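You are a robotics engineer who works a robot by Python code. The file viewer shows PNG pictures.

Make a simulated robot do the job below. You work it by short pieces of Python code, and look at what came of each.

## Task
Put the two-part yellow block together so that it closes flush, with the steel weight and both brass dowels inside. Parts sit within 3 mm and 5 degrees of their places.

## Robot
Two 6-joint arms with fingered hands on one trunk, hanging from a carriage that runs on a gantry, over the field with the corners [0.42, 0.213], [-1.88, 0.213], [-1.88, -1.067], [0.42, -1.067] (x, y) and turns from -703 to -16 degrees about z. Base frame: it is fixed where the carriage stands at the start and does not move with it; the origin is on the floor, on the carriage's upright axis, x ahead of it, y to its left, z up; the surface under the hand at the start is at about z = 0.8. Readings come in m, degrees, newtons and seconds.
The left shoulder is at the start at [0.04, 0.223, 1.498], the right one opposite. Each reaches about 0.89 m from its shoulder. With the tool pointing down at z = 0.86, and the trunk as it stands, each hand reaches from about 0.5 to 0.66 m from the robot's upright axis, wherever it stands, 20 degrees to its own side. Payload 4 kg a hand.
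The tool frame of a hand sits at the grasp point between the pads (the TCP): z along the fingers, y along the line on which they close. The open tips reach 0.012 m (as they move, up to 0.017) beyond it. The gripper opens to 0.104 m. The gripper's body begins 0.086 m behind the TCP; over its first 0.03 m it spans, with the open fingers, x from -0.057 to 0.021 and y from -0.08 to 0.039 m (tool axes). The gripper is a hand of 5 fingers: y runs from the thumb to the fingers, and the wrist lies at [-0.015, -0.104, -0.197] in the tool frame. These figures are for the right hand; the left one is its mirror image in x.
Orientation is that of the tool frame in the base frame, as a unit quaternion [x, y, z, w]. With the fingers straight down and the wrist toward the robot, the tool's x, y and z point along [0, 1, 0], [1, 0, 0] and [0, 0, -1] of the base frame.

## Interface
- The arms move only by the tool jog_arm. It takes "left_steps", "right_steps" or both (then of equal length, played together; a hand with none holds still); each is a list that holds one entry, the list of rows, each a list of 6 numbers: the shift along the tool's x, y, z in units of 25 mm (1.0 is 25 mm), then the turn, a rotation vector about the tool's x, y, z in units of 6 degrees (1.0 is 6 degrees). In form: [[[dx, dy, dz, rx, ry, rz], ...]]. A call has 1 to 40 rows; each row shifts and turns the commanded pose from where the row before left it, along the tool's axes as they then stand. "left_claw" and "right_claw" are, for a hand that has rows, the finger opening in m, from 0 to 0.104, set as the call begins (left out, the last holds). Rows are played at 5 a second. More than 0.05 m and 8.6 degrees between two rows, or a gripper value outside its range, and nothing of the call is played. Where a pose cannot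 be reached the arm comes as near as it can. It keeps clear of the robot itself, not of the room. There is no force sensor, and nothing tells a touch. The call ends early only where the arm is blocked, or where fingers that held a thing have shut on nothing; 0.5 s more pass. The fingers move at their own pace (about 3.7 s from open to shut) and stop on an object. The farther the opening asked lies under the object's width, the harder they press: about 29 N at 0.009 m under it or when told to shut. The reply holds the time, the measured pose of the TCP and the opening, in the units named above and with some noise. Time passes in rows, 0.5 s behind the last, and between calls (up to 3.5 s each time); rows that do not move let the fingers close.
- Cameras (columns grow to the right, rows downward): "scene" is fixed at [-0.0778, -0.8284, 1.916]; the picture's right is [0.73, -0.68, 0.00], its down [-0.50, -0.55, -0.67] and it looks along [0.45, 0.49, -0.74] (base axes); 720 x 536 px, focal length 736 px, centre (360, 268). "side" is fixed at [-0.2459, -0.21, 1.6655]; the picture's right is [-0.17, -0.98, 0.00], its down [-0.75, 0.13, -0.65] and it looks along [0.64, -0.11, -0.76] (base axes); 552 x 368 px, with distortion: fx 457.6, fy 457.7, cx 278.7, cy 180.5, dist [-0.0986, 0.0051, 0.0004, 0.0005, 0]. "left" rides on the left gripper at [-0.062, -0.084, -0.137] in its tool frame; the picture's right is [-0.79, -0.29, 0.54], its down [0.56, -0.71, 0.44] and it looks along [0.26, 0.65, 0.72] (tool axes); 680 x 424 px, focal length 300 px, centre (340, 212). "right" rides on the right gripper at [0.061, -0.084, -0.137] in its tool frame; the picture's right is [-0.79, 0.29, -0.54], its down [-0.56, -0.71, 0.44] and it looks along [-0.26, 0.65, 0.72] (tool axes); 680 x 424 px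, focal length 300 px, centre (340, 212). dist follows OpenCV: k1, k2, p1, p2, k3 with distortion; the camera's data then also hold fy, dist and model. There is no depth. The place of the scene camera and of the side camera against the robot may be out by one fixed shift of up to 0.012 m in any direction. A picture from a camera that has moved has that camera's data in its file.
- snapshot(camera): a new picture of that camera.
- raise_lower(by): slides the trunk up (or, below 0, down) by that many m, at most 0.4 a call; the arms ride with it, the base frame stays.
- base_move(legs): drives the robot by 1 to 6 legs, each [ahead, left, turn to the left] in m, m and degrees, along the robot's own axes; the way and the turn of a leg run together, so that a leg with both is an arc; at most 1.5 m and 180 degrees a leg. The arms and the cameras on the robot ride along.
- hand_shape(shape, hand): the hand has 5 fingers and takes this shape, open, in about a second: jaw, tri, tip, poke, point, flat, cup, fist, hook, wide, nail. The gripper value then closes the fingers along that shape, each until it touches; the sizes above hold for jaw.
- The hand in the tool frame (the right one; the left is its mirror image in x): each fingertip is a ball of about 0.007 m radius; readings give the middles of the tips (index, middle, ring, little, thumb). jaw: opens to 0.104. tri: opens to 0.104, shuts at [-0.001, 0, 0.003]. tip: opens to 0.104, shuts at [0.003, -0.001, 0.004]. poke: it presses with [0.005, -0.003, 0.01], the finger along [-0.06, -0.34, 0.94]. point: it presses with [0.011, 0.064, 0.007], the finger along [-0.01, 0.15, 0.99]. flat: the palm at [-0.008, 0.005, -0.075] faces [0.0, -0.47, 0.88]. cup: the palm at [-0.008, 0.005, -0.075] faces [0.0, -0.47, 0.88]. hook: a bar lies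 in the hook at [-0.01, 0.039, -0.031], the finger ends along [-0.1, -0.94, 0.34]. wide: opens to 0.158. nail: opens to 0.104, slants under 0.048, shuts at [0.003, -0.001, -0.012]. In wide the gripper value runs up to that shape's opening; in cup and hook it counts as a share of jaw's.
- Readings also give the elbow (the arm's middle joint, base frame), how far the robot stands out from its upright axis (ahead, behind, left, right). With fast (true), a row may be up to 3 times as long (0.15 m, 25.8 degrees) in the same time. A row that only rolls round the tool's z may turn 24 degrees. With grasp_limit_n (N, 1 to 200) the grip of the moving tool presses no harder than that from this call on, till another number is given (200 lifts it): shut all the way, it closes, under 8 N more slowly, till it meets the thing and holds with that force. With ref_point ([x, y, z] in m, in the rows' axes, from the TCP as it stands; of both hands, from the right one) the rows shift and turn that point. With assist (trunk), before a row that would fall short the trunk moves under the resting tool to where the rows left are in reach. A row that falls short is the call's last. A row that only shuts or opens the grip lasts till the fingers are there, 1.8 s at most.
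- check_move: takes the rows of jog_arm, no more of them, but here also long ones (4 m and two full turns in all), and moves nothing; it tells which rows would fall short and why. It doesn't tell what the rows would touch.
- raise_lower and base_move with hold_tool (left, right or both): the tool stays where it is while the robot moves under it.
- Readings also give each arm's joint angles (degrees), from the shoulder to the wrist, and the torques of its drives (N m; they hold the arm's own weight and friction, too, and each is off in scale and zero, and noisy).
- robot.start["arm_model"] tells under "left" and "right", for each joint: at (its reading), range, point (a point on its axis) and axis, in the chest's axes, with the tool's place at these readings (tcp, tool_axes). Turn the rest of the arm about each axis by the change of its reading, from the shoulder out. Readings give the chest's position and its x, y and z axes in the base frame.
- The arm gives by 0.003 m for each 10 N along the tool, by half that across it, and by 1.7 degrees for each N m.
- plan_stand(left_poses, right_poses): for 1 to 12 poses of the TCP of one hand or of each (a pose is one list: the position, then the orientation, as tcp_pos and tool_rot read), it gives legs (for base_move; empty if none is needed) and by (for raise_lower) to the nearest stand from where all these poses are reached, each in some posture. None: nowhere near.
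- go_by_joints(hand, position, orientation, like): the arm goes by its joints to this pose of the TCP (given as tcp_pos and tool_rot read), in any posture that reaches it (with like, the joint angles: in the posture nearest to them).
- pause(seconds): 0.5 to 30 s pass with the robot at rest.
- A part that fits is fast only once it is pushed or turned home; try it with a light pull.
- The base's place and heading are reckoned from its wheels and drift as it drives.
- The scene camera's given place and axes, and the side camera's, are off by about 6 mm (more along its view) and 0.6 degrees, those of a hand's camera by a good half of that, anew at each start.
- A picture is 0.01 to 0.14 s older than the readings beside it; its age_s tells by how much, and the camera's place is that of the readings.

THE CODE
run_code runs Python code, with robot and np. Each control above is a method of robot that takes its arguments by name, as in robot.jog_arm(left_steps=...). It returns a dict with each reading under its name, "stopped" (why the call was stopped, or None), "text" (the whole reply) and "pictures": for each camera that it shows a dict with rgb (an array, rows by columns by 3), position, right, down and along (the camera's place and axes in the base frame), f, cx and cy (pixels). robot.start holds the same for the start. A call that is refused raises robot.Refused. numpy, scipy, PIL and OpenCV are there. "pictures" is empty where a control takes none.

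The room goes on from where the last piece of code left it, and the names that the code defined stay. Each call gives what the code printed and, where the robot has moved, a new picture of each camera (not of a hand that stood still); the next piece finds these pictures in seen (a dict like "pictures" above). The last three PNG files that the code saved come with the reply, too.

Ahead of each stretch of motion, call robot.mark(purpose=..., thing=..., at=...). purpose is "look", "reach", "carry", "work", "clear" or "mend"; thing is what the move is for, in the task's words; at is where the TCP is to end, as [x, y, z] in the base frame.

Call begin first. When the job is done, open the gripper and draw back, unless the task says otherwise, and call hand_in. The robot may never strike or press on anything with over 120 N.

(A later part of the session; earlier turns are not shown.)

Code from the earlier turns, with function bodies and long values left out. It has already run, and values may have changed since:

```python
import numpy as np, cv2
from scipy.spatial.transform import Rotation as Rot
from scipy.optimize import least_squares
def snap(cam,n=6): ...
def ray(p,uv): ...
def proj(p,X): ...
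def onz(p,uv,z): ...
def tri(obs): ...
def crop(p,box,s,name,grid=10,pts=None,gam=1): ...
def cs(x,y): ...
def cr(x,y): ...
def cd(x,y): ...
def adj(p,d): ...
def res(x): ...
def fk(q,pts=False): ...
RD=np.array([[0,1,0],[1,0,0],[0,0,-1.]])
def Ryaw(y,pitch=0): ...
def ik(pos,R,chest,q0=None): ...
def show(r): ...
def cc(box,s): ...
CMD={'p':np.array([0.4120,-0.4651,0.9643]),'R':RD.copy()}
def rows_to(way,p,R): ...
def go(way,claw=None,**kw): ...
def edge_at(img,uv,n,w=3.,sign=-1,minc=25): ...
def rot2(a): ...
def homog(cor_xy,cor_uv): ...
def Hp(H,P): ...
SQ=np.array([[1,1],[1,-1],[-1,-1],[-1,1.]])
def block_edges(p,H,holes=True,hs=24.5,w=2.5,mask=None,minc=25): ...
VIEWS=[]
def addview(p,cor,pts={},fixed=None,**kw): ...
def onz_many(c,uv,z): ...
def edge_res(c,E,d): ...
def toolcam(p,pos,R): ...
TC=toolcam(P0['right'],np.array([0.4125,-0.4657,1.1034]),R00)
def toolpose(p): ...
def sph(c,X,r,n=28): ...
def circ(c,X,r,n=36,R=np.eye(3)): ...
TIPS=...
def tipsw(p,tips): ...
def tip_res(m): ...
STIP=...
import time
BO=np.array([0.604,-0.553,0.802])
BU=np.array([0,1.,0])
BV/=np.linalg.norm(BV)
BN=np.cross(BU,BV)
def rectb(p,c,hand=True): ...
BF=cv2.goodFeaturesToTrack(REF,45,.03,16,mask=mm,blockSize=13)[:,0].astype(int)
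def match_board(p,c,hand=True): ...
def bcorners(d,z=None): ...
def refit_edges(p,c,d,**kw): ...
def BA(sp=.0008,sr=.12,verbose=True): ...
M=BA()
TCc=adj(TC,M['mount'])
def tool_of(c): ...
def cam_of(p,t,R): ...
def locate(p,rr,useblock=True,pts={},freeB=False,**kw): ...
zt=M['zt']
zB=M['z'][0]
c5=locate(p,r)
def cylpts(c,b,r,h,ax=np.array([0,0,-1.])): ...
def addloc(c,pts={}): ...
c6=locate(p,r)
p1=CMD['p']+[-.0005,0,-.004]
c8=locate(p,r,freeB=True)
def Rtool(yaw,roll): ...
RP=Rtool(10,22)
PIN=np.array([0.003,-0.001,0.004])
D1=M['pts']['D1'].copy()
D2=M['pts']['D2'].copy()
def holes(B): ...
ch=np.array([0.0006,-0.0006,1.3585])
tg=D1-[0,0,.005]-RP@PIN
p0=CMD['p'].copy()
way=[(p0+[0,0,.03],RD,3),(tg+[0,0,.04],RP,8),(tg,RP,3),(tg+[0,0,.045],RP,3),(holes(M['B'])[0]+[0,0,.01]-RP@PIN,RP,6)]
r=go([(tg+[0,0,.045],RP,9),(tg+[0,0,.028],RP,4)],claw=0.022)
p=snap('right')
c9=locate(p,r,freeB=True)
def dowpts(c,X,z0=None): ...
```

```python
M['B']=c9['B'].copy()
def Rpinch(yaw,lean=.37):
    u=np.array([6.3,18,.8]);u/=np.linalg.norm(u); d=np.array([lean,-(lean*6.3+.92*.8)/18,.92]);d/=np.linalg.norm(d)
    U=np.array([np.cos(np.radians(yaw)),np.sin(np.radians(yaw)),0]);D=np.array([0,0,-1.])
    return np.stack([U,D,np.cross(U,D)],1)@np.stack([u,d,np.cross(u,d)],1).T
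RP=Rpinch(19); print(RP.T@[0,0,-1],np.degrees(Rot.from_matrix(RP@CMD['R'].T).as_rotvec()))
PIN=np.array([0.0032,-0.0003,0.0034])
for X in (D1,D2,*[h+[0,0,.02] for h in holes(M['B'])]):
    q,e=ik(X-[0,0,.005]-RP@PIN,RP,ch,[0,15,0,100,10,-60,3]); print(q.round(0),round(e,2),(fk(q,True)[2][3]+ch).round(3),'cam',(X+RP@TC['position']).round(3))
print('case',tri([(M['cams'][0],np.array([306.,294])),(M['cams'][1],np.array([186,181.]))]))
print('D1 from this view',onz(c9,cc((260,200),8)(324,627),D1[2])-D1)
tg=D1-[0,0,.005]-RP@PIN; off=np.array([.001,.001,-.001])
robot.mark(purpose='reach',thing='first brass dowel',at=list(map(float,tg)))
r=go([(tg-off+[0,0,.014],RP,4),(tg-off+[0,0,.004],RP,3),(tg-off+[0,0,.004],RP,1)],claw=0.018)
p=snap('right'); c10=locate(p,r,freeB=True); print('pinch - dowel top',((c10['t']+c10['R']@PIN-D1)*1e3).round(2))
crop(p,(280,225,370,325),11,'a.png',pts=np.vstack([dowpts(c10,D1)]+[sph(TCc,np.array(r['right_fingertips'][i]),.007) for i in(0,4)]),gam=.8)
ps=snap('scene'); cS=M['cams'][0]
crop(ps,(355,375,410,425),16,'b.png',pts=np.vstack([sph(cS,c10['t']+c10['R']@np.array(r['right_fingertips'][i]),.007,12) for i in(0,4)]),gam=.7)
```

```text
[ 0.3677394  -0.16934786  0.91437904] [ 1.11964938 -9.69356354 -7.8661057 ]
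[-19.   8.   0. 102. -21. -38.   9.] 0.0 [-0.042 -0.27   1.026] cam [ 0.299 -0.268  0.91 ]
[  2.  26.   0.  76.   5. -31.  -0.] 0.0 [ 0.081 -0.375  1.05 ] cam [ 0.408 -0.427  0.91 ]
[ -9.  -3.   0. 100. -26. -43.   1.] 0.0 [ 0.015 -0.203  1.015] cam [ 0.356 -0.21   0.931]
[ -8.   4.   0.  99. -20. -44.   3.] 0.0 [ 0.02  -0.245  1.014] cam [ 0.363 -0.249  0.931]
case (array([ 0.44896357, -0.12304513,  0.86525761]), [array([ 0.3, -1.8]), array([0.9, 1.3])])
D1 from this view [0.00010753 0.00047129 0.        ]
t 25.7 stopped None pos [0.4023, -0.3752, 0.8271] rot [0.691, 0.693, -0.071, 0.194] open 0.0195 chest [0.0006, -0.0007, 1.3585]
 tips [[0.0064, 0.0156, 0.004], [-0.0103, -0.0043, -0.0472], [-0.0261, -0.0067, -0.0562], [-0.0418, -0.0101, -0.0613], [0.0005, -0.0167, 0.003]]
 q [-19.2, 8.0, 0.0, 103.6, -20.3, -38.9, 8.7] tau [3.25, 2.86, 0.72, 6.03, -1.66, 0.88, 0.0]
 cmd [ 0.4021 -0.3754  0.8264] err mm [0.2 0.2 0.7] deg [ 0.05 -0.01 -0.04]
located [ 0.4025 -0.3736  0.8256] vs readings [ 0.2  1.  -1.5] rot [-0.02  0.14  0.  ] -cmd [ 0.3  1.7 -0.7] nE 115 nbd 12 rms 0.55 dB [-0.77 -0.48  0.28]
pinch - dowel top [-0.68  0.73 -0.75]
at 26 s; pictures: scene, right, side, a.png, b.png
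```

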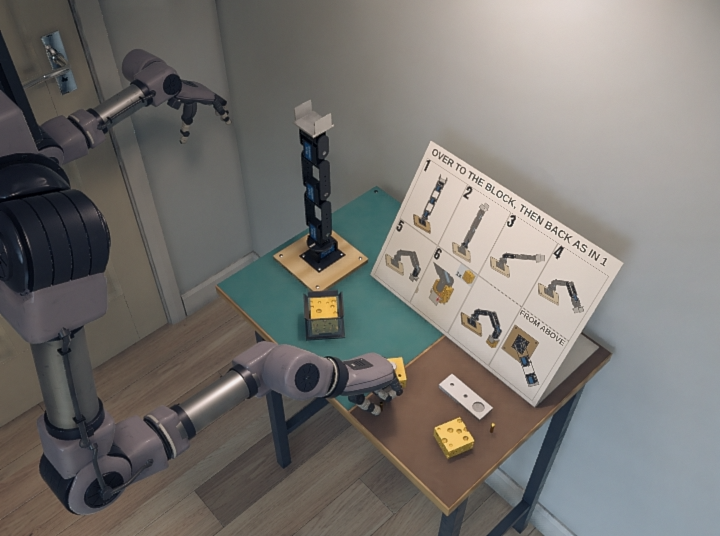

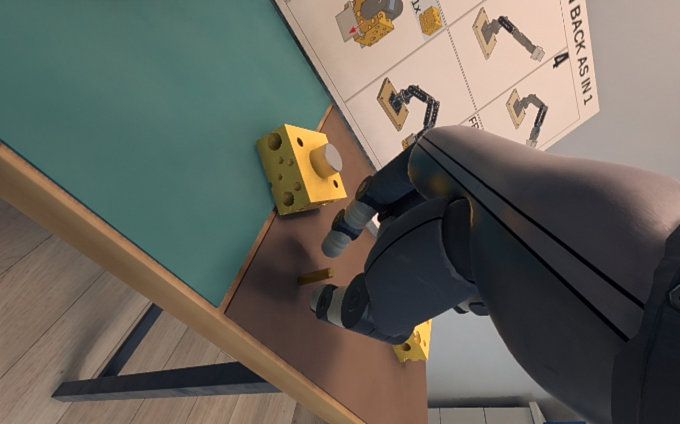

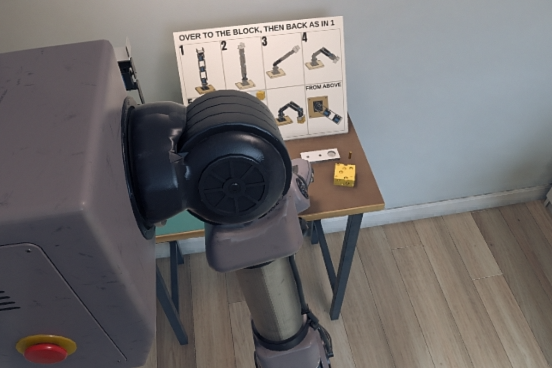

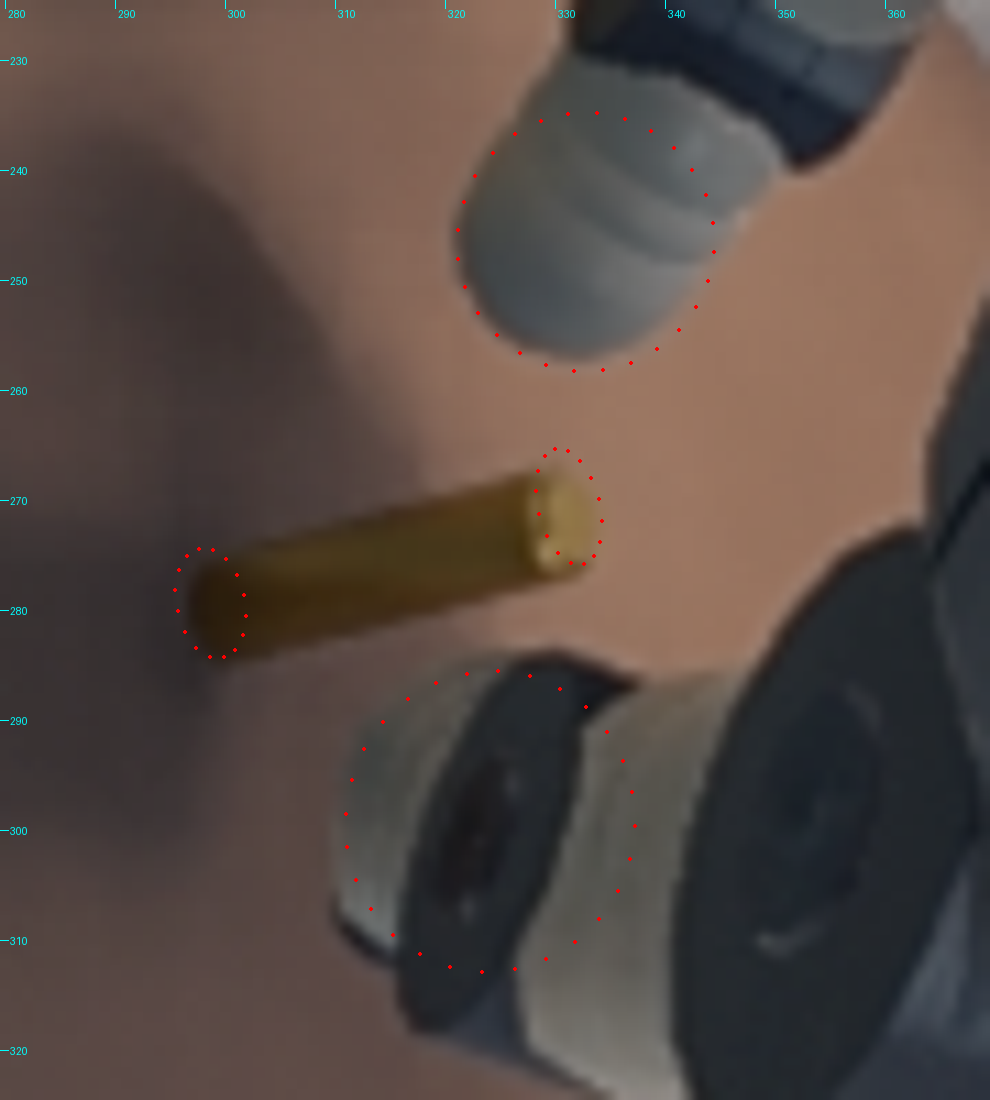

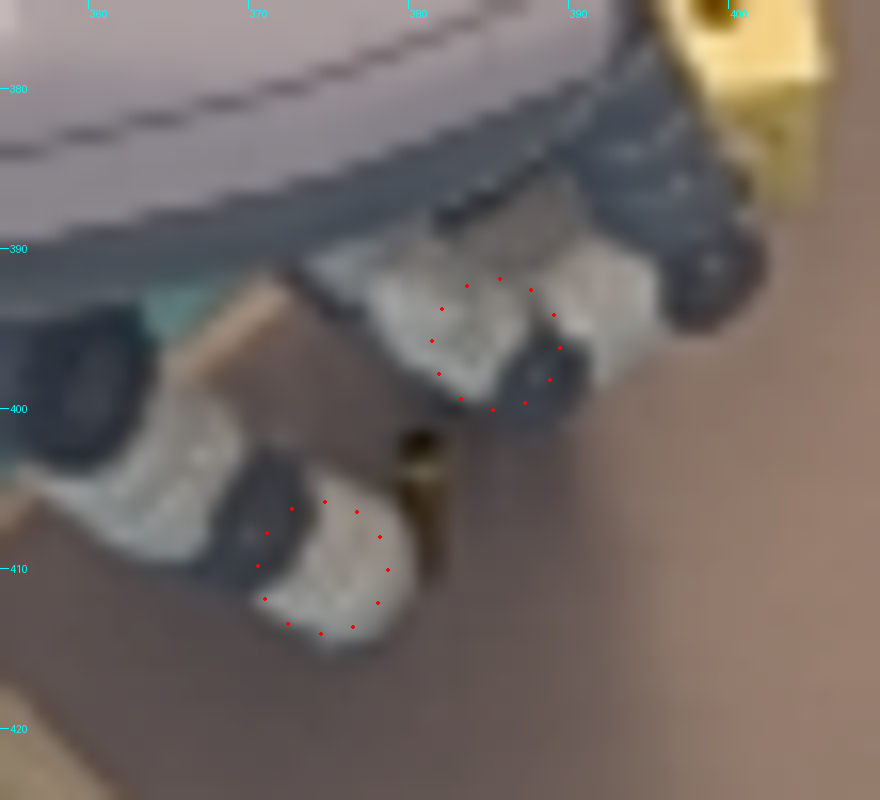

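```python
# static lines: the green mat's right edge and front edge
cA=M['cams'][4]; f3=cc((60,60),3)
La=onz(cA,f3(195,646),zt); Lb=onz(cA,f3(708,84),zt); Lc=onz(cA,f3(3,549),zt); print(La,Lb,Lc)
M['L']=np.array([La[1],(Lb[1]-La[1])/(Lb[0]-La[0]),La[0],(Lc[0]-La[0])/(Lc[1]-La[1]),zt])
def Lpt(L,k,s): return np.array([La[0]+s,L[0]+L[1]*s,L[4]]) if k==0 else np.array([L[2]+L[3]*s,La[1]+s,L[4]])
def line_edges(p,c,L,hand=True):
    rgb=p['rgb'].astype(float); img=rgb[...,0]; out=[]
    for k,ss,N in((0,np.linspace(.005,.24,40),np.array([0,-1e-3,0])),(1,np.linspace(.005,.25,40),np.array([-1e-3,0,0]))):
        for s in ss:
            X=Lpt(L,k,s)
            if (X-c['position'])@c['along']<.03: continue
            uv=proj(c,X)[0]
            if not(9<uv[0]<img.shape[1]-10 and 9<uv[1]<img.shape[0]-10): continue
            t=proj(c,Lpt(L,k,s+.001))[0]-uv;t/=np.linalg.norm(t);n=np.array([-t[1],t[0]])
            if n@(proj(c,X+N)[0]-uv)<0:n=-n
            e=edge_at(img,uv,n,3.5,sign=1,minc=18)
            if e is None: continue
            a=rgb[int(round(e[1]-3*n[1])),int(round(e[0]-3*n[0]))]; b=rgb[int(round(e[1]+1.7*n[1])),int(round(e[0]+1.7*n[0]))]
            if a[1]>a[0]+12 and b[0]>b[1]+12 and b[2]>.42*b[0]: out.append((k,*e))
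    return np.array(out).reshape(-1,3)
def line_res(c,LE,L):
    o=np.zeros(len(LE))
    D=(LE[:,1:2]-c['cx'])*c['right']+(LE[:,2:3]-c['cy'])*c['down']+c['f']*c['along']
    for k in(0,1):
        n=np.cross(Lpt(L,k,0)-c['position'],Lpt(L,k,.1)-c['position']); n/=np.hypot(n@c['right'],n@c['down']); m=LE[:,0]==k; o[m]=D[m]@n
    return o
addloc(c6); f9=cc((260,200),8); f10=cc((280,225),11); g9=cc((200,80),6)
addloc(c9,dict(D1=f9(324,627),B1b=g9(354,414),B4b=g9(410,831))); VIEWS[-1]['Bi']=1
addloc(c10,dict(D1=f10(570,517))); VIEWS[-1]['Bi']=1
for v in VIEWS[-2:]: v['E']=[e for e in v['E'] if e[0]!='c']
for v,c in zip(VIEWS,M['cams']+[c5,c6,c9,c10]):
    v['LE']=line_edges(v['p'],c,M['L']) if v['fixed'] is None else np.zeros((0,3)); print(len(v['LE']),end=' ')
TIPS.append(([0.007,0.0183,0.004],[f9(*u) for u in[(497,345),(510,395),(545,428),(590,439),(635,425)]]))
TIPS.append(([0.0068,0.0161,0.004],[f10(*u) for u in[(453,240),(470,305),(520,348),(580,361),(640,347)]]))
def BA(sp=.0008,sr=.12,verbose=True):
    names=sorted({k for v in VIEWS for k in v['pts'] if not k.endswith('b')})
    zg={'T':0,'P':1,'D':2,'W':3}
    hv=[i for i,v in enumerate(VIEWS) if v['fixed'] is None]; nB=1+max(v.get('Bi',0) for v in VIEWS)
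    init=dict(mount=np.zeros(6),fix=np.zeros((2,6)),Bs=np.array([[.4666,-.3358,47.9]]+[M['B']]*(nB-1)),hs=24.5,rc=10.3,rh=3.1,h1=[14,14.],h2=[-14,-14.],bias=.2,z=[.823,.808,.822,.822],zt=.798,L=M['L'],xy=[M['pts'][k][:2] for k in names],dvs=np.zeros((len(hv),6)),pl=np.zeros(3),q=BF*1e-3,dr=np.zeros(3),dp=np.zeros(3),pp=np.zeros(2))
    init={k:np.array(v,float) for k,v in init.items()}
    def unpack(x):
        d={};i=0
        for k,v in init.items(): d[k]=x[i:i+v.size].reshape(v.shape); i+=v.size
        d['pts']={k:np.r_[d['xy'][j],d['z'][zg[k[0]]]] for j,k in enumerate(names)}
        d['dv']=dict(zip(hv,d['dvs'])); q=d['q'];pl=d['pl']; d['BP']=BO+q[:,:1]*BU+q[:,1:]*BV+(pl[0]+q@pl[1:])[:,None]*BN
        for k in('T1','T2','T3','T4'): d['pts'][k+'b']=np.r_[d['pts'][k][:2],d['zt']]
        d['cams']=[adj(v['p'],d['fix'][v['fixed']]) if v['fixed'] is not None else adj(v['p'],d['mount']+d['dv'][i]) for i,v in enumerate(VIEWS)]
        d['B']=d['Bs'][-1]
        return d
    def res(x):
        d=unpack(x); out=[]
        for v,c in zip(VIEWS,d['cams']):
            B=d['Bs'][v.get('Bi',0)]
            if v['E']: out.append(edge_res(c,v['E'],dict(d,B=B))/.3)
            if v['pts']: out.append(((proj(c,[d['pts'][k] if k[0]!='B' else np.r_[B[:2]+rot2(B[2])@SQ[int(k[1])-1]*d['hs']/1e3,d['zt']] for k in v['pts']])-np.array(list(v['pts'].values())))/.3).ravel())
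            if len(v['bd'][0]): out.append(((proj(c,d['BP'][v['bd'][0]])-v['bd'][1])/.15).ravel())
            if len(v['LE']): out.append(line_res(c,v['LE'],d['L'])/.4)
        out+=[d['mount'][:3]/.003,np.degrees(d['mount'][3:])/.35,tip_res(d['mount']),d['dp']/.001,np.degrees(d['dr'])/.1,d['pp']]
        for X,uv in STIP: out.append((proj(d['cams'][0],X)[0]-uv)/.7)
        for f in d['fix']: out+=[f[:3]/.009,np.degrees(f[3:])/.6]
        for i,f in d['dv'].items():
            out+=[f[:3]/sp,np.degrees(f[3:])/sr]
            t,R=toolpose(adj(VIEWS[i]['p'],f)); rr=VIEWS[i]['rd']
            out+=[(t-rr['right_tcp_pos'])/sp,np.degrees(Rot.from_matrix(R@Rot.from_quat(rr['right_tool_rot']).as_matrix().T).as_rotvec())/sr]
            if 'cmd' in rr: out+=[(t-rr['cmd'][0]-d['dp'])/.001,np.degrees(Rot.from_matrix(R@rr['cmd'][1].T).as_rotvec()-d['dr'])/.08]
        return np.concatenate(out)
    x0=np.concatenate([v.ravel() for v in init.values()])
    s=least_squares(res,x0,x_scale='jac',max_nfev=5); s=least_squares(res,s.x,x_scale='jac',loss='soft_l1',f_scale=1.5,max_nfev=6); d=unpack(s.x)
    sd=np.sqrt(np.diag(np.linalg.inv(s.jac.T@s.jac)))
    U=[1e3,1e3,1e3,57.3,57.3,57.3]
    print('cost',s.cost,len(s.fun),'mount',(d['mount']*U).round(2),'sd',(sd[:6]*U).round(2))
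    for k in('Bs','hs','rc','rh','h1','h2','bias','z','zt','L','dr','dp'): print(k,np.round(d[k],4),end='; ')
    for k in names:
        if k[0]!='P': print(k,d['pts'][k].round(4),end='; ')
    print()
    for i,f in d['dv'].items():
        t,R=toolpose(adj(VIEWS[i]['p'],f)); v=VIEWS[i]
        print(i,(f*U).round(2),'tcp',t.round(4),'board',np.std(proj(d['cams'][i],d['BP'][v['bd'][0]])-v['bd'][1]).round(2),'lines',np.median(abs(line_res(d['cams'][i],v['LE'],d['L']))).round(2),'-cmd',(((t-v['rd']['cmd'][0])*1e3).round(1),np.degrees(Rot.from_matrix(R@v['rd']['cmd'][1].T).as_rotvec()).round(2)) if 'cmd' in v['rd'] else '')
    return d
t0=time.time(); M=BA(); print(time.time()-t0)
TCc=adj(TC,M['mount']); RMc=np.stack([TCc['right'],TCc['down'],TCc['along']],1)
D1=M['pts']['D1'].copy(); D2=M['pts']['D2'].copy(); zt=float(M['zt']); zB=M['z'][0]
t,R=tool_of(M['cams'][-1]); print('pinch - dowel top',((t+R@PIN-D1)*1e3).round(2),proj(M['cams'][-1],D1),f10(570,517))
```

```text
[ 0.36034197 -0.33315784  0.79805706] [ 0.60414188 -0.33624746  0.79805706] [ 0.36004503 -0.29834505  0.79805706]
0 0 37 32 33 30 19 19 33 29 cost 173.2423480992689 2057 mount [ 0.89  1.17  0.06 -0.14 -0.17 -0.2 ] sd [0.29 0.35 0.79 0.09 0.06 0.09]
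Bs [[ 0.4652 -0.3362 48.2013]
 [ 0.4622 -0.3351 54.3318]]; hs 24.2735; rc 10.2347; rh 3.038; h1 [13.9409 14.0084]; h2 [-13.9602 -13.9756]; bias 0.2434; z [0.8239 0.8089 0.8233 0.8231]; zt 0.7995; L [-0.3347 -0.0017  0.3592  0.0031  0.7984]; dr [ 0.0003 -0.0006  0.001 ]; dp [ 0.0004  0.0005 -0.0008]; D1 [ 0.4026 -0.3732  0.8233]; D2 [ 0.5115 -0.5308  0.8233]; T1 [ 0.4349 -0.4685  0.8239]; T2 [ 0.4814 -0.4836  0.8239]; T3 [ 0.4656 -0.5305  0.8239]; T4 [ 0.4192 -0.515   0.8239]; W [ 0.3932 -0.4325  0.8231]; 
2 [-0.01  0.07 -0.19 -0.01  0.04 -0.07] tcp [ 0.4123 -0.4654  1.1036] board 0.06 lines 0.17 -cmd 
3 [ 0.6   0.28  0.34  0.13  0.05 -0.03] tcp [ 0.4122 -0.4649  0.9642] board 0.04 lines 0.08 -cmd 
4 [ 0.54  0.24 -0.14  0.17 -0.01 -0.01] tcp [ 0.3959 -0.427   0.8642] board 0.06 lines 0.1 -cmd (array([ 0.9,  1. , -0.8]), array([ 0.04, -0.02,  0.04]))
5 [ 1.15 -0.5   0.66  0.18  0.02  0.07] tcp [ 0.3926 -0.432   0.8179] board 0.03 lines 0.11 -cmd (array([-0.2,  0.5, -1.8]), array([ 0.04, -0.07,  0.04]))
6 [ 0.21 -0.18 -0.41  0.12  0.16  0.02] tcp [ 0.4648 -0.3349  0.8491] board 0.07 lines 0.08 -cmd (array([ 0.6,  0.9, -1.3]), array([-0.04, -0.09,  0.07]))
7 [-0.38 -0.45  1.28  0.07  0.02  0.07] tcp [ 0.4631 -0.3365  0.8448] board 0.13 lines 0.12 -cmd (array([ 0.7,  0.2, -1.1]), array([-0.  , -0.07,  0.06]))
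8 [ 1.13  0.37 -0.33  0.02  0.    0.04] tcp [ 0.4055 -0.3738  0.8494] board 0.1 lines 0.09 -cmd (array([ 0.8, -0.1, -0.5]), array([ 0.05, -0.05,  0.24]))
9 [-0.41  0.39  0.46  0.02 -0.06  0.01] tcp [ 0.4023 -0.3742  0.8264] board 0.08 lines 0.05 -cmd (array([0.1, 1.2, 0. ]), array([ 0.01,  0.07, -0.  ]))
11.904020547866821
pinch - dowel top [ 0.03  0.79 -1.18] [[331.26286207 271.45247268]] [331.31818182 271.5       ]
at 26 s; pictures: none, as the robot has not moved
```

```python
def locate(p,rr,useblock=True,pts={},freeB=False,**kw):
    t0=(toolpose(p)[0]+np.array(rr['right_tcp_pos']))/2; R0=Rot.from_rotvec(M['dr']).as_matrix()@rr['cmd'][1]
    c=cam_of(p,t0,R0)
    E=[e for e in refit_edges(p,c,M,**kw) if e[0] not in SKIP] if useblock else []; bd=match_board(p,c); LE=line_edges(p,c,M['L'])
    def mk(x): return cam_of(p,t0+x[:3],Rot.from_rotvec(x[3:6]).as_matrix()@R0)
    def res(x):
        c=mk(x); o=[x[:3]/.0007,np.degrees(x[3:6])/.08,x[6:8]/(.005 if freeB else 1e-6),x[8:]/(5 if freeB else 1e-3)]
        if E: o.append(edge_res(c,E,dict(M,B=M['B']+x[6:]))/.3)
        if len(bd[0]): o.append(((proj(c,M['BP'][bd[0]])-bd[1])/.2).ravel())
        if len(LE): o.append(line_res(c,LE,M['L'])/.4)
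        for k,uv in pts.items(): o.append((proj(c,M['pts'][k])[0]-uv)/.35)
        return np.concatenate(o)
    s=least_squares(res,np.zeros(9),x_scale='jac'); s=least_squares(res,s.x,x_scale='jac',loss='cauchy'); c=mk(s.x); t,R=tool_of(c)
    c['E']=E;c['bd']=bd;c['LE']=LE;c['t']=t;c['R']=R;c['B']=M['B']+s.x[6:];c['rd']=rr;c['raw']=p
    print('located',t.round(4),'vs readings',(s.x[:3]*1e3).round(1),'rot',np.degrees(s.x[3:6]).round(2),'-cmd',((t-rr['cmd'][0])*1e3).round(1),'n',len(E),len(bd[0]),len(LE),'rms',np.sqrt(np.mean(s.fun**2)).round(2),'dB',(s.x[6:]*[1e3,1e3,1]).round(2))
    return c
SKIP=['c']
def addloc(c,pts={},Bi=1): VIEWS.append(dict(p=c['raw'],E=c['E'],bd=c['bd'],LE=c['LE'],pts=dict(pts),fixed=None,rd=c['rd'],Bi=Bi))
p1=CMD['p']+[0,-.0006,-.0038]
r=go([(p1,RP,3),(p1,RP,1)])
p=snap('right'); c11=locate(p,r); print('pinch - dowel top',((c11['t']+c11['R']@PIN-D1)*1e3).round(2))
crop(p,(280,225,370,325),11,'a.png',pts=np.vstack([dowpts(c11,D1),proj(TCc,PIN)]),gam=.8)
```

```text
t 26.7 stopped None pos [0.4018, -0.3754, 0.8226] rot [0.691, 0.693, -0.072, 0.194] open 0.0195 chest [0.0006, -0.0007, 1.3585]
 tips [[0.0064, 0.0156, 0.004], [-0.0103, -0.0043, -0.0472], [-0.0261, -0.0067, -0.0562], [-0.0418, -0.0101, -0.0613], [0.0005, -0.0167, 0.003]]
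 q [-19.0, 8.1, 0.0, 102.7, -20.6, -38.3, 9.1] tau [3.19, 2.92, 0.44, 6.0, -1.67, 0.9, 0.04]
 cmd [ 0.4021 -0.376   0.8226] err mm [-0.3  0.6  0. ] deg [-0.03  0.06 -0.06]
located [ 0.4029 -0.375   0.8226] vs readings [ 0.7  0.8 -0. ] rot [-0.    0.12 -0.06] -cmd [0.7 0.9 0. ] n 101 12 29 rms 0.42 dB [-0.  0. -0.]
pinch - dowel top [ 0.63 -0.08 -4.98]
at 27 s; pictures: scene, right, side, a.png
```

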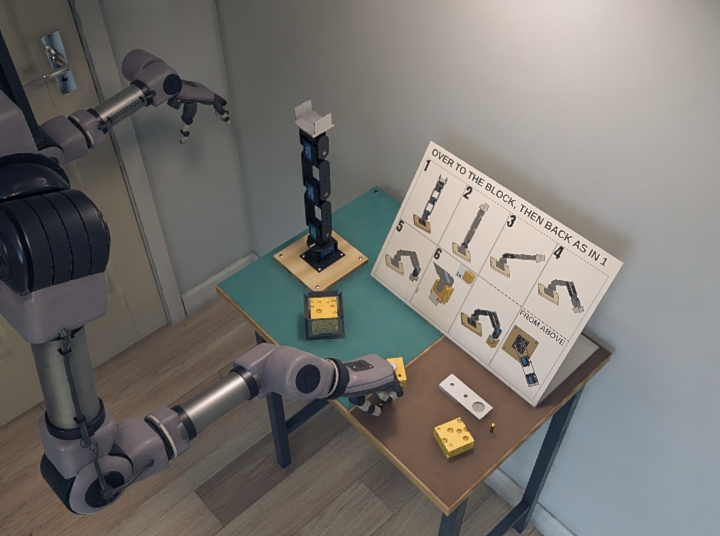

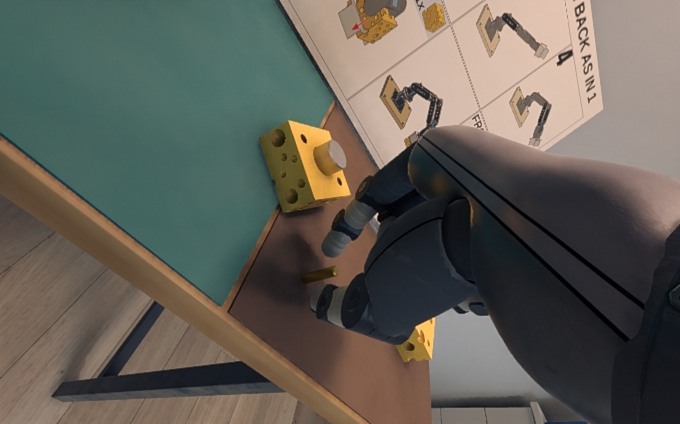

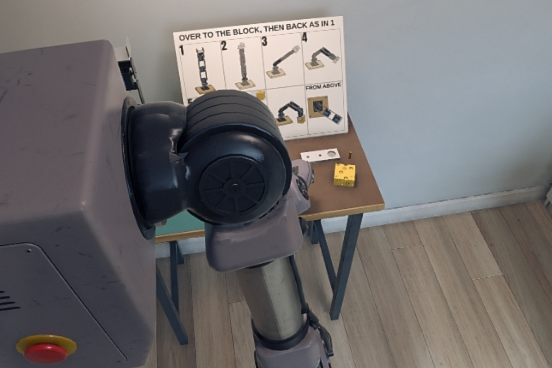

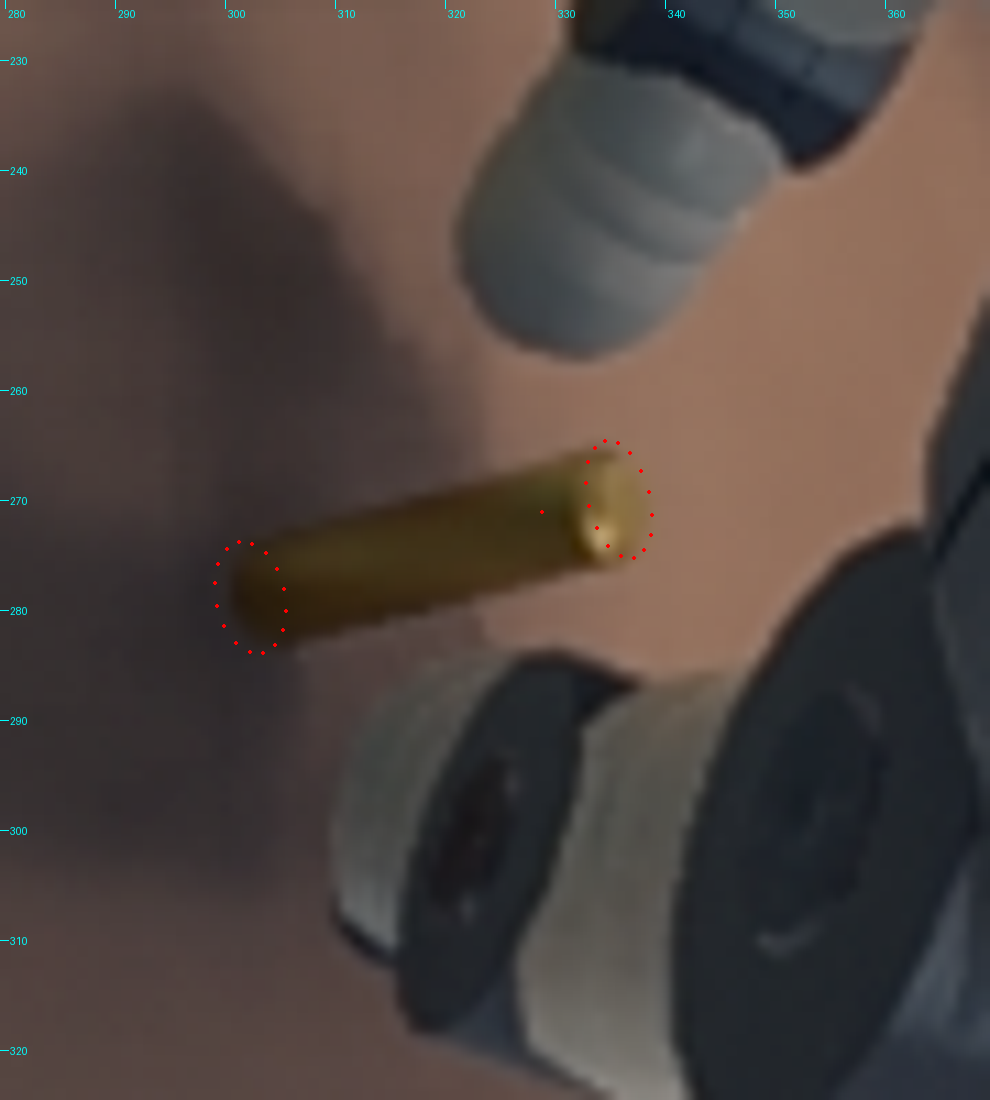

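```python
p1=CMD['p']+[-.0005,0,0]
r=go([(p1,RP,1),(p1,RP,4)],claw=0.0,grasp_limit_n=5)
p=snap('right'); c12=locate(p,r); print('pinch - dowel top',((c12['t']+c12['R']@PIN-D1)*1e3).round(2))
crop(p,(280,225,370,325),11,'a.png',pts=np.vstack([dowpts(c12,D1),proj(TCc,PIN)]),gam=.7)
ps=snap('scene'); cS=M['cams'][0]
crop(ps,(355,380,410,425),16,'b.png',pts=proj(cS,[D1,D1-[0,0,.024]]),gam=.7)
```

```text
t 28.6 stopped None pos [0.4018, -0.3754, 0.8227] rot [0.691, 0.693, -0.071, 0.194] open 0.0029 chest [0.0006, -0.0007, 1.3585]
 tips [[0.0054, 0.0072, 0.0041], [-0.0099, -0.0035, -0.0542], [-0.0258, -0.0072, -0.0629], [-0.0422, -0.0094, -0.0671], [-0.0004, -0.0081, 0.0021]]
 q [-19.0, 8.1, 0.0, 102.7, -20.6, -38.3, 9.1] tau [2.93, 3.44, 0.59, 6.33, -1.53, 0.81, -0.03]
 cmd [ 0.4016 -0.376   0.8226] err mm [0.2 0.6 0.1] deg [ 0.05 -0.01 -0.04]
located [ 0.4029 -0.375   0.8226] vs readings [ 0.7  0.8 -0.2] rot [-0.    0.09 -0.04] -cmd [ 1.3  1.  -0. ] n 100 12 27 rms 0.41 dB [-0.  0. -0.]
pinch - dowel top [ 0.7  -0.05 -5.01]
at 29 s; pictures: scene, right, side, a.png, b.png
```

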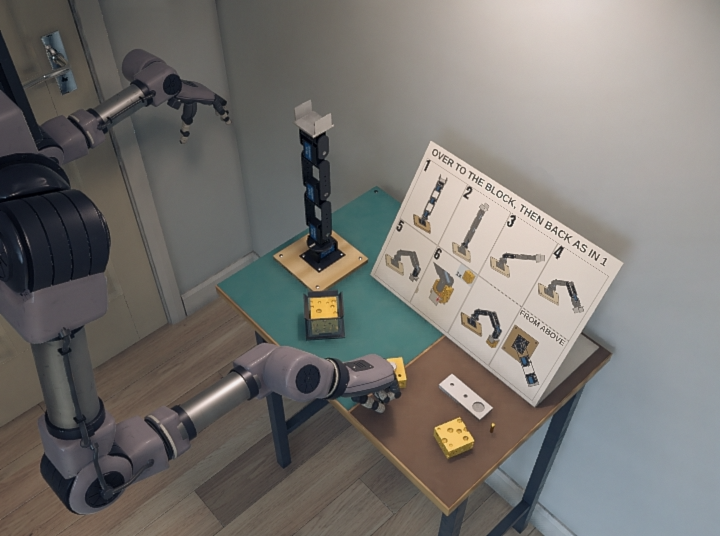

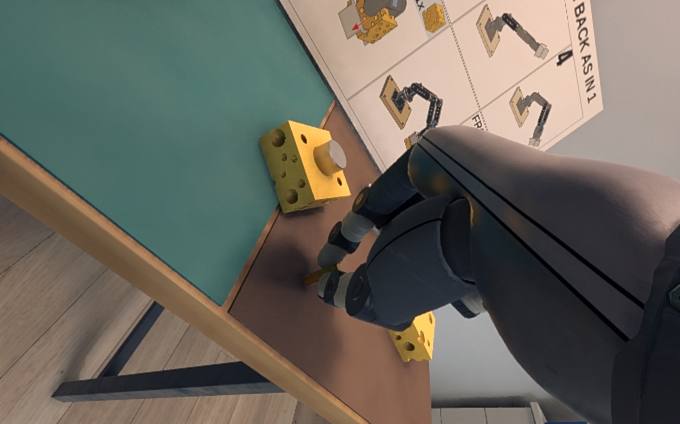

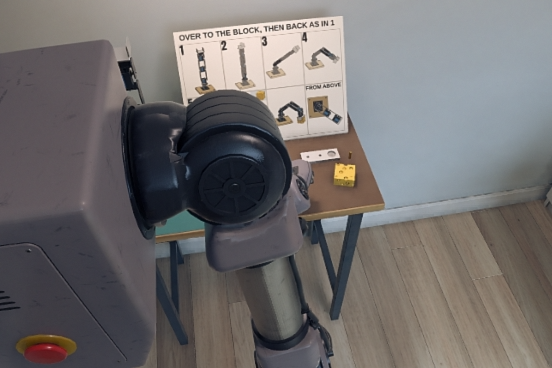

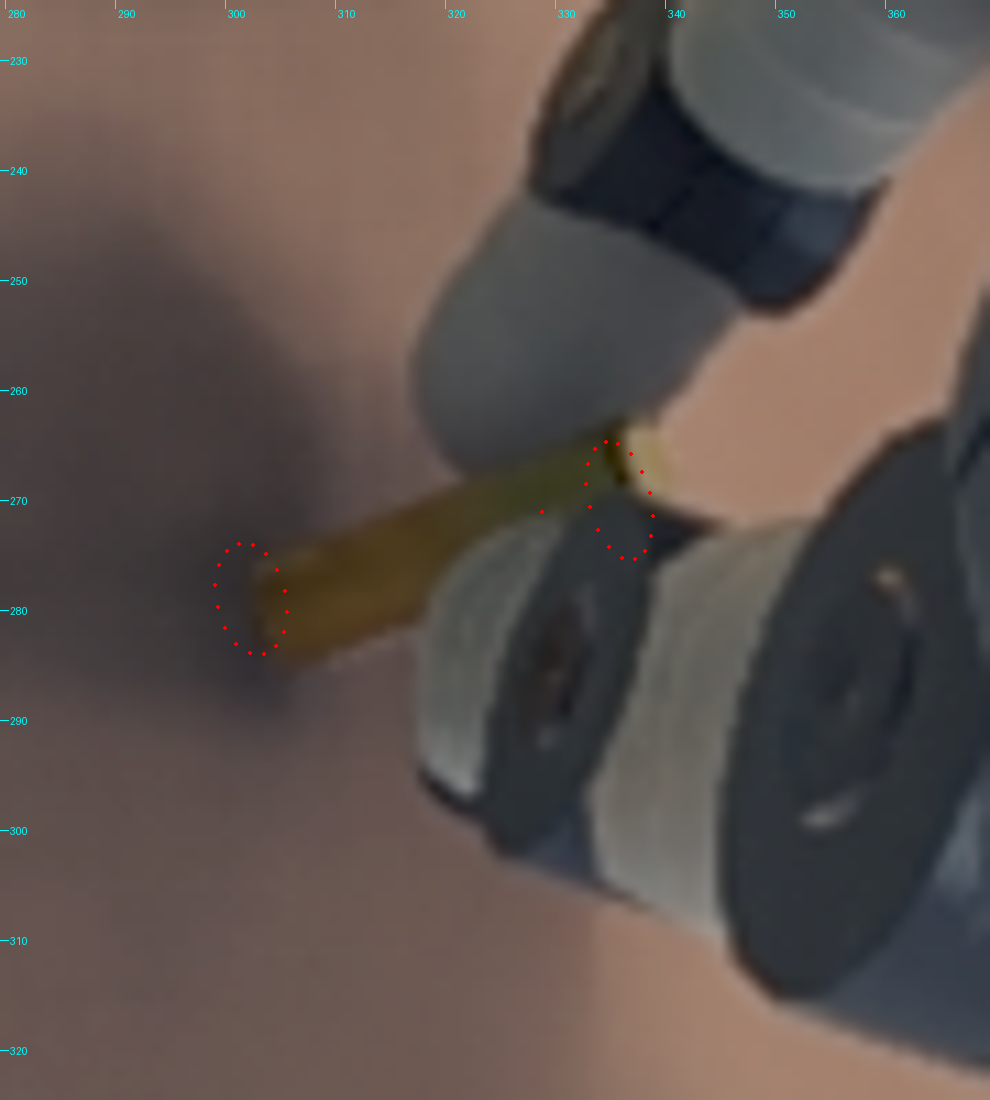

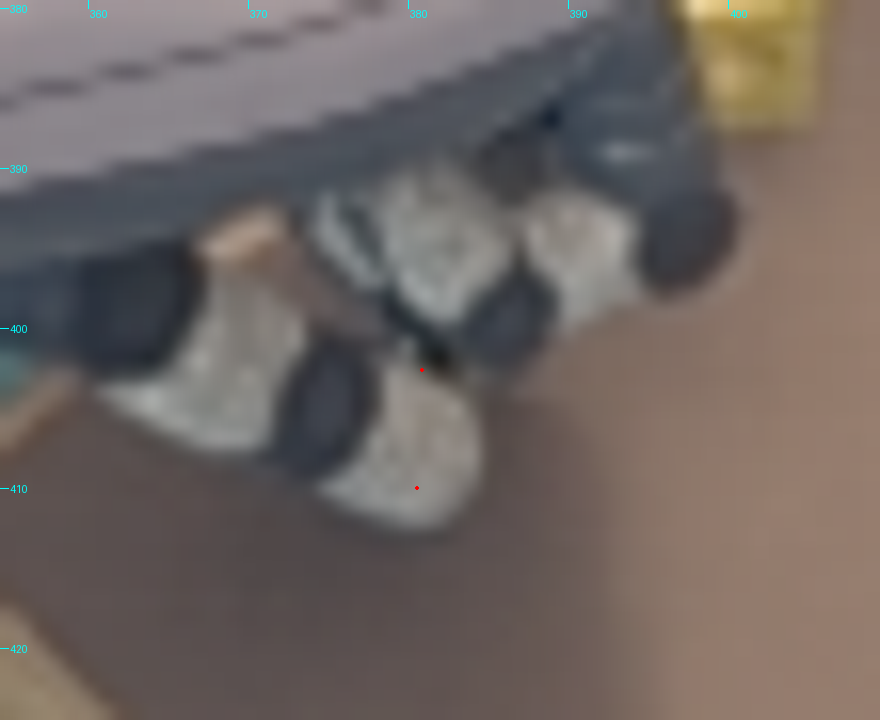

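```python
from scipy.spatial import ConvexHull
def dow_hull(c,top,ax,r=.0029,L=.0238,chf=.0006):
    a=np.cross(ax,[0.3,1,0.1]);a/=np.linalg.norm(a);b=np.cross(ax,a);th=np.arange(40)*2*np.pi/40; C=np.outer(np.cos(th),a)+np.outer(np.sin(th),b)
    P=np.vstack([top+ax*s+C*rr for s,rr in((0,r-chf),(chf,r),(L-chf,r),(L,r-chf))]); uv=proj(c,P); h=ConvexHull(uv)
    return uv[h.vertices],h.equations
def hull_samples(V,step=1.):
    V2=np.vstack([V,V[:1]]); s=np.r_[0,np.cumsum(np.linalg.norm(np.diff(V2,axis=0),axis=1))]; t=np.arange(0,s[-1],step)
    f=lambda t:np.c_[np.interp(t%s[-1],s,V2[:,0]),np.interp(t%s[-1],s,V2[:,1])]
    P=f(t);T=f(t+.5)-f(t-.5);T/=np.linalg.norm(T,axis=1)[:,None]; N=np.c_[T[:,1],-T[:,0]]
    return P,N
def dow_edges(p,c,top,ax,ok=lambda uv:True,w=2.,minc=5,chan=2,**k):
    img=p['rgb'][...,chan].astype(float); P,N=hull_samples(dow_hull(c,top,ax,**k)[0]); out=[]
    for uv,n in zip(P,N):
        if not ok(uv): continue
        e=edge_at(img,uv,n,w,sign=1,minc=minc)
        if e is not None: out.append(e)
    return np.array(out)
def hull_res(c,top,ax,E,**k):
    eq=dow_hull(c,top,ax,**k)[1]; return (E@eq[:,:2].T+eq[:,2]).max(1)
dn=np.array([0,0,-1.])
for c,pp in((M['cams'][-2],c9['raw']),(M['cams'][-1],c10['raw']),(c11,c11['raw'])):
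    E=dow_edges(pp,c,D1,dn,ok=lambda uv:np.linalg.norm(uv-proj(c,D1)[0])>6.5)
    s=least_squares(lambda x:hull_res(c,D1+[x[0]*.707,x[0]*.707,0],dn,E,r=x[1],L=x[2]),[0,.0029,.0238],x_scale=1e-3,loss='soft_l1',f_scale=.3); print(len(E),s.x*1e3,np.std(s.fun))
crop(c11['raw'],(292,255,348,295),20,'a.png',pts=hull_samples(dow_hull(c11,D1,dn,r=s.x[1],L=s.x[2])[0],2)[0],gam=.6)
p=snap('right',16)
crop(p,(292,255,348,295),20,'b.png',gam=.6)
```

```text
57 [-0.40726065  2.79254485 23.76717847] 0.21050784128523467
71 [-0.14180564  2.90861767 23.55569699] 0.1374498569245893
73 [-0.11105358  2.91283188 23.4462832 ] 0.13969424810819084
at 29 s; pictures: a.png, b.png
```

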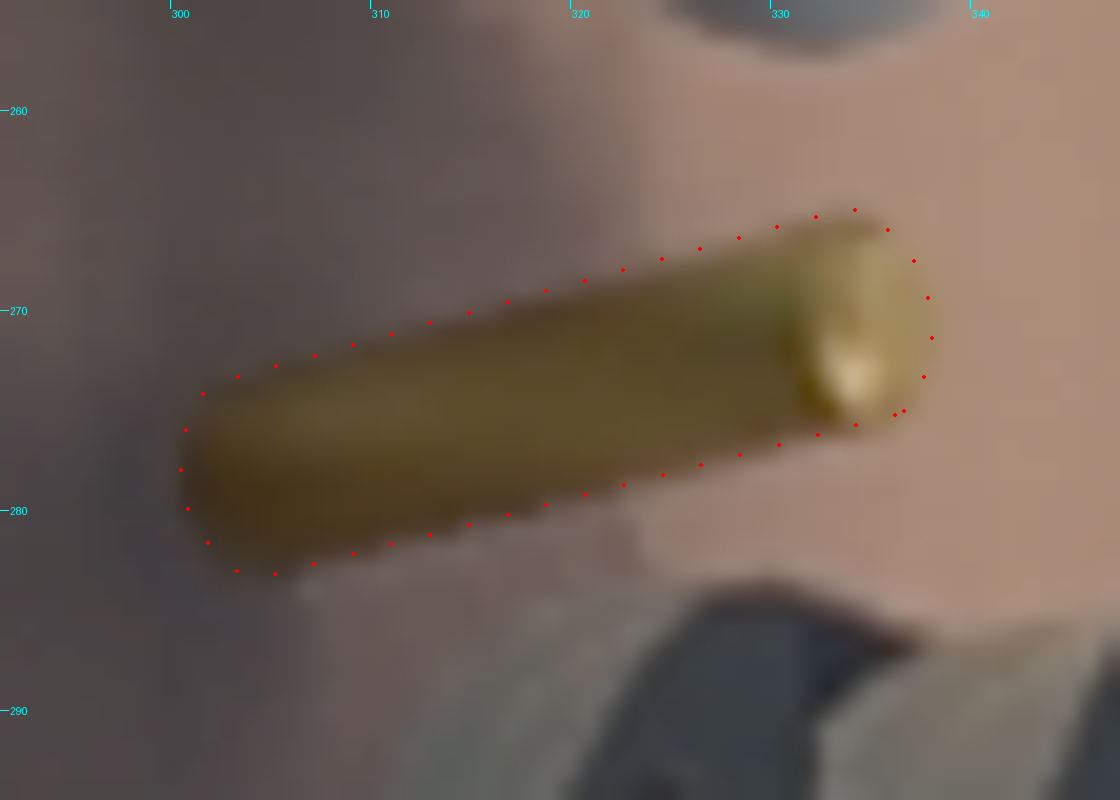

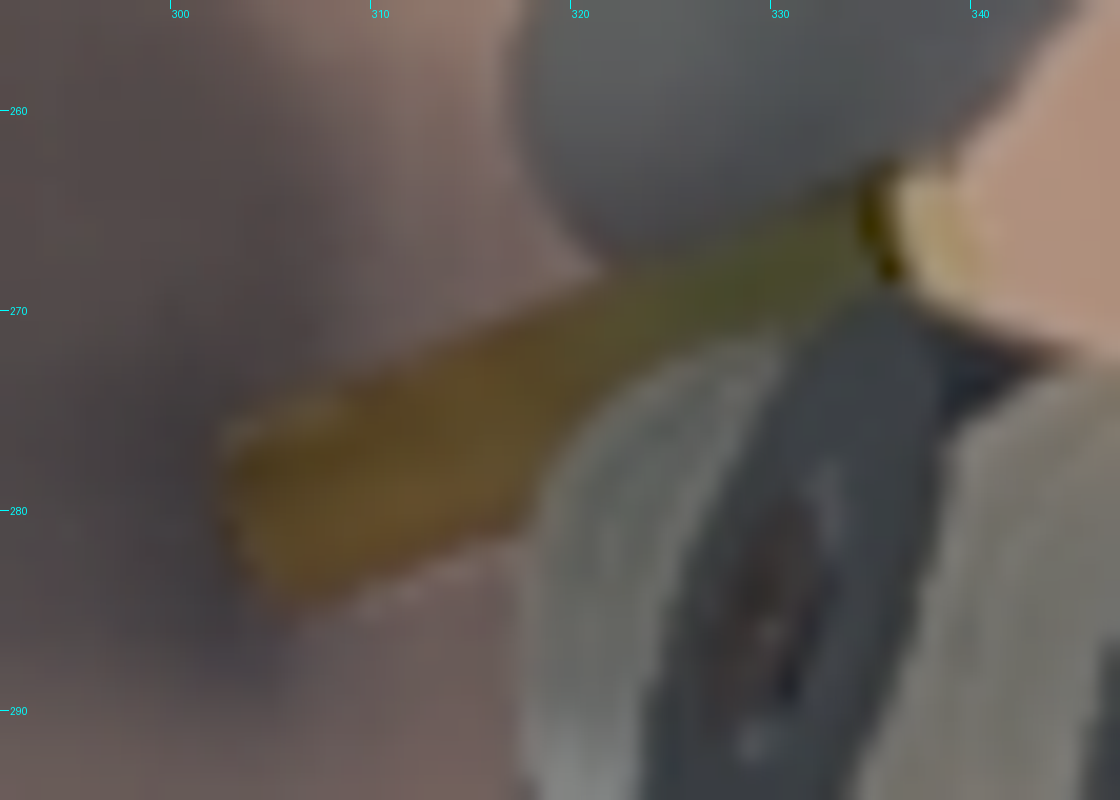

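```python
fz=cc((292,255),20)
THUMB=np.array([fz(*u) for u in[(490,800),(490,520),(540,410),(640,335),(770,305),(840,270),(910,265),(1000,305),(1120,330),(1120,800)]],np.float32)
okf=lambda uv: cv2.pointPolygonTest(THUMB,(float(uv[0]),float(uv[1])),False)<0
DK=dict(r=.00291,L=.0235)
def axof(a,b): v=np.array([a,b,-1.]); return v/np.linalg.norm(v)
def fit_dowel(p,c,top,ax,ok=okf,it=3,w=2.,minc=4,chan=2,extra=None):
    x=np.r_[top,-ax[0]/ax[2],-ax[1]/ax[2]]; pin=c['t']+c['R']@PIN
    for i in range(it):
        E=dow_edges(p,c,x[:3],axof(*x[3:]),ok=ok,w=w,minc=minc,chan=chan,**DK)
        def res(x):
            a=axof(*x[3:]); v=pin-x[:3]
            return np.r_[hull_res(c,x[:3],a,E,**DK)/.25,(v-a*(v@a))/.001,extra(x[:3],a) if extra else []]
        s=least_squares(res,x,x_scale='jac',loss='soft_l1'); x=s.x
    a=axof(*x[3:]); C=np.linalg.inv(s.jac.T@s.jac)
    print('n',len(E),'rms',np.std(s.fun).round(2),'top-pin',((x[:3]-pin)*1e3).round(2),'bottom-pin',((x[:3]+a*.0238-pin)*1e3).round(2),'lean of bottom',np.degrees(np.arctan(x[3:])).round(1),'sd',np.degrees(np.sqrt(np.diag(C))[3:]).round(1))
    return x[:3],a,E
top,ax,E=fit_dowel(p,c12,D1+[.002,0,.001],axof(-.12,-.04))
print((top-D1)*1e3,(top+ax*.0238-D1+[0,0,.0238])*1e3)
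crop(p,(292,255,348,295),20,'a.png',pts=hull_samples(dow_hull(c12,top,ax,**DK)[0],2)[0],gam=.6)
crop(p,(292,255,348,295),20,'b.png',pts=E,gam=.6)
t_,a_,E_=fit_dowel(c11['raw'],c11,D1,dn,ok=lambda uv:True); print((t_-D1)*1e3)
print(proj(cS,[D1,top]))
```

```text
n 62 rms 1.84 top-pin [ 2.01 -0.77  5.83] bottom-pin [ -1.86  -0.77 -17.65] lean of bottom [-9.4  0. ] sd [1.4 1.1]
[ 2.70884393 -0.82521289  0.81697782] [-1.1611404  -0.82375437  1.13372381]
n 92 rms 0.54 top-pin [-0.92  0.07  5.27] bottom-pin [ -0.87   0.29 -18.53] lean of bottom [0.1 0.5] sd [0.6 0.6]
[-0.28756666 -0.01257903  0.28543698]
[[380.87883238 402.6529276 ]
 [382.35700336 401.78282175]]
at 29 s; pictures: a.png, b.png
```

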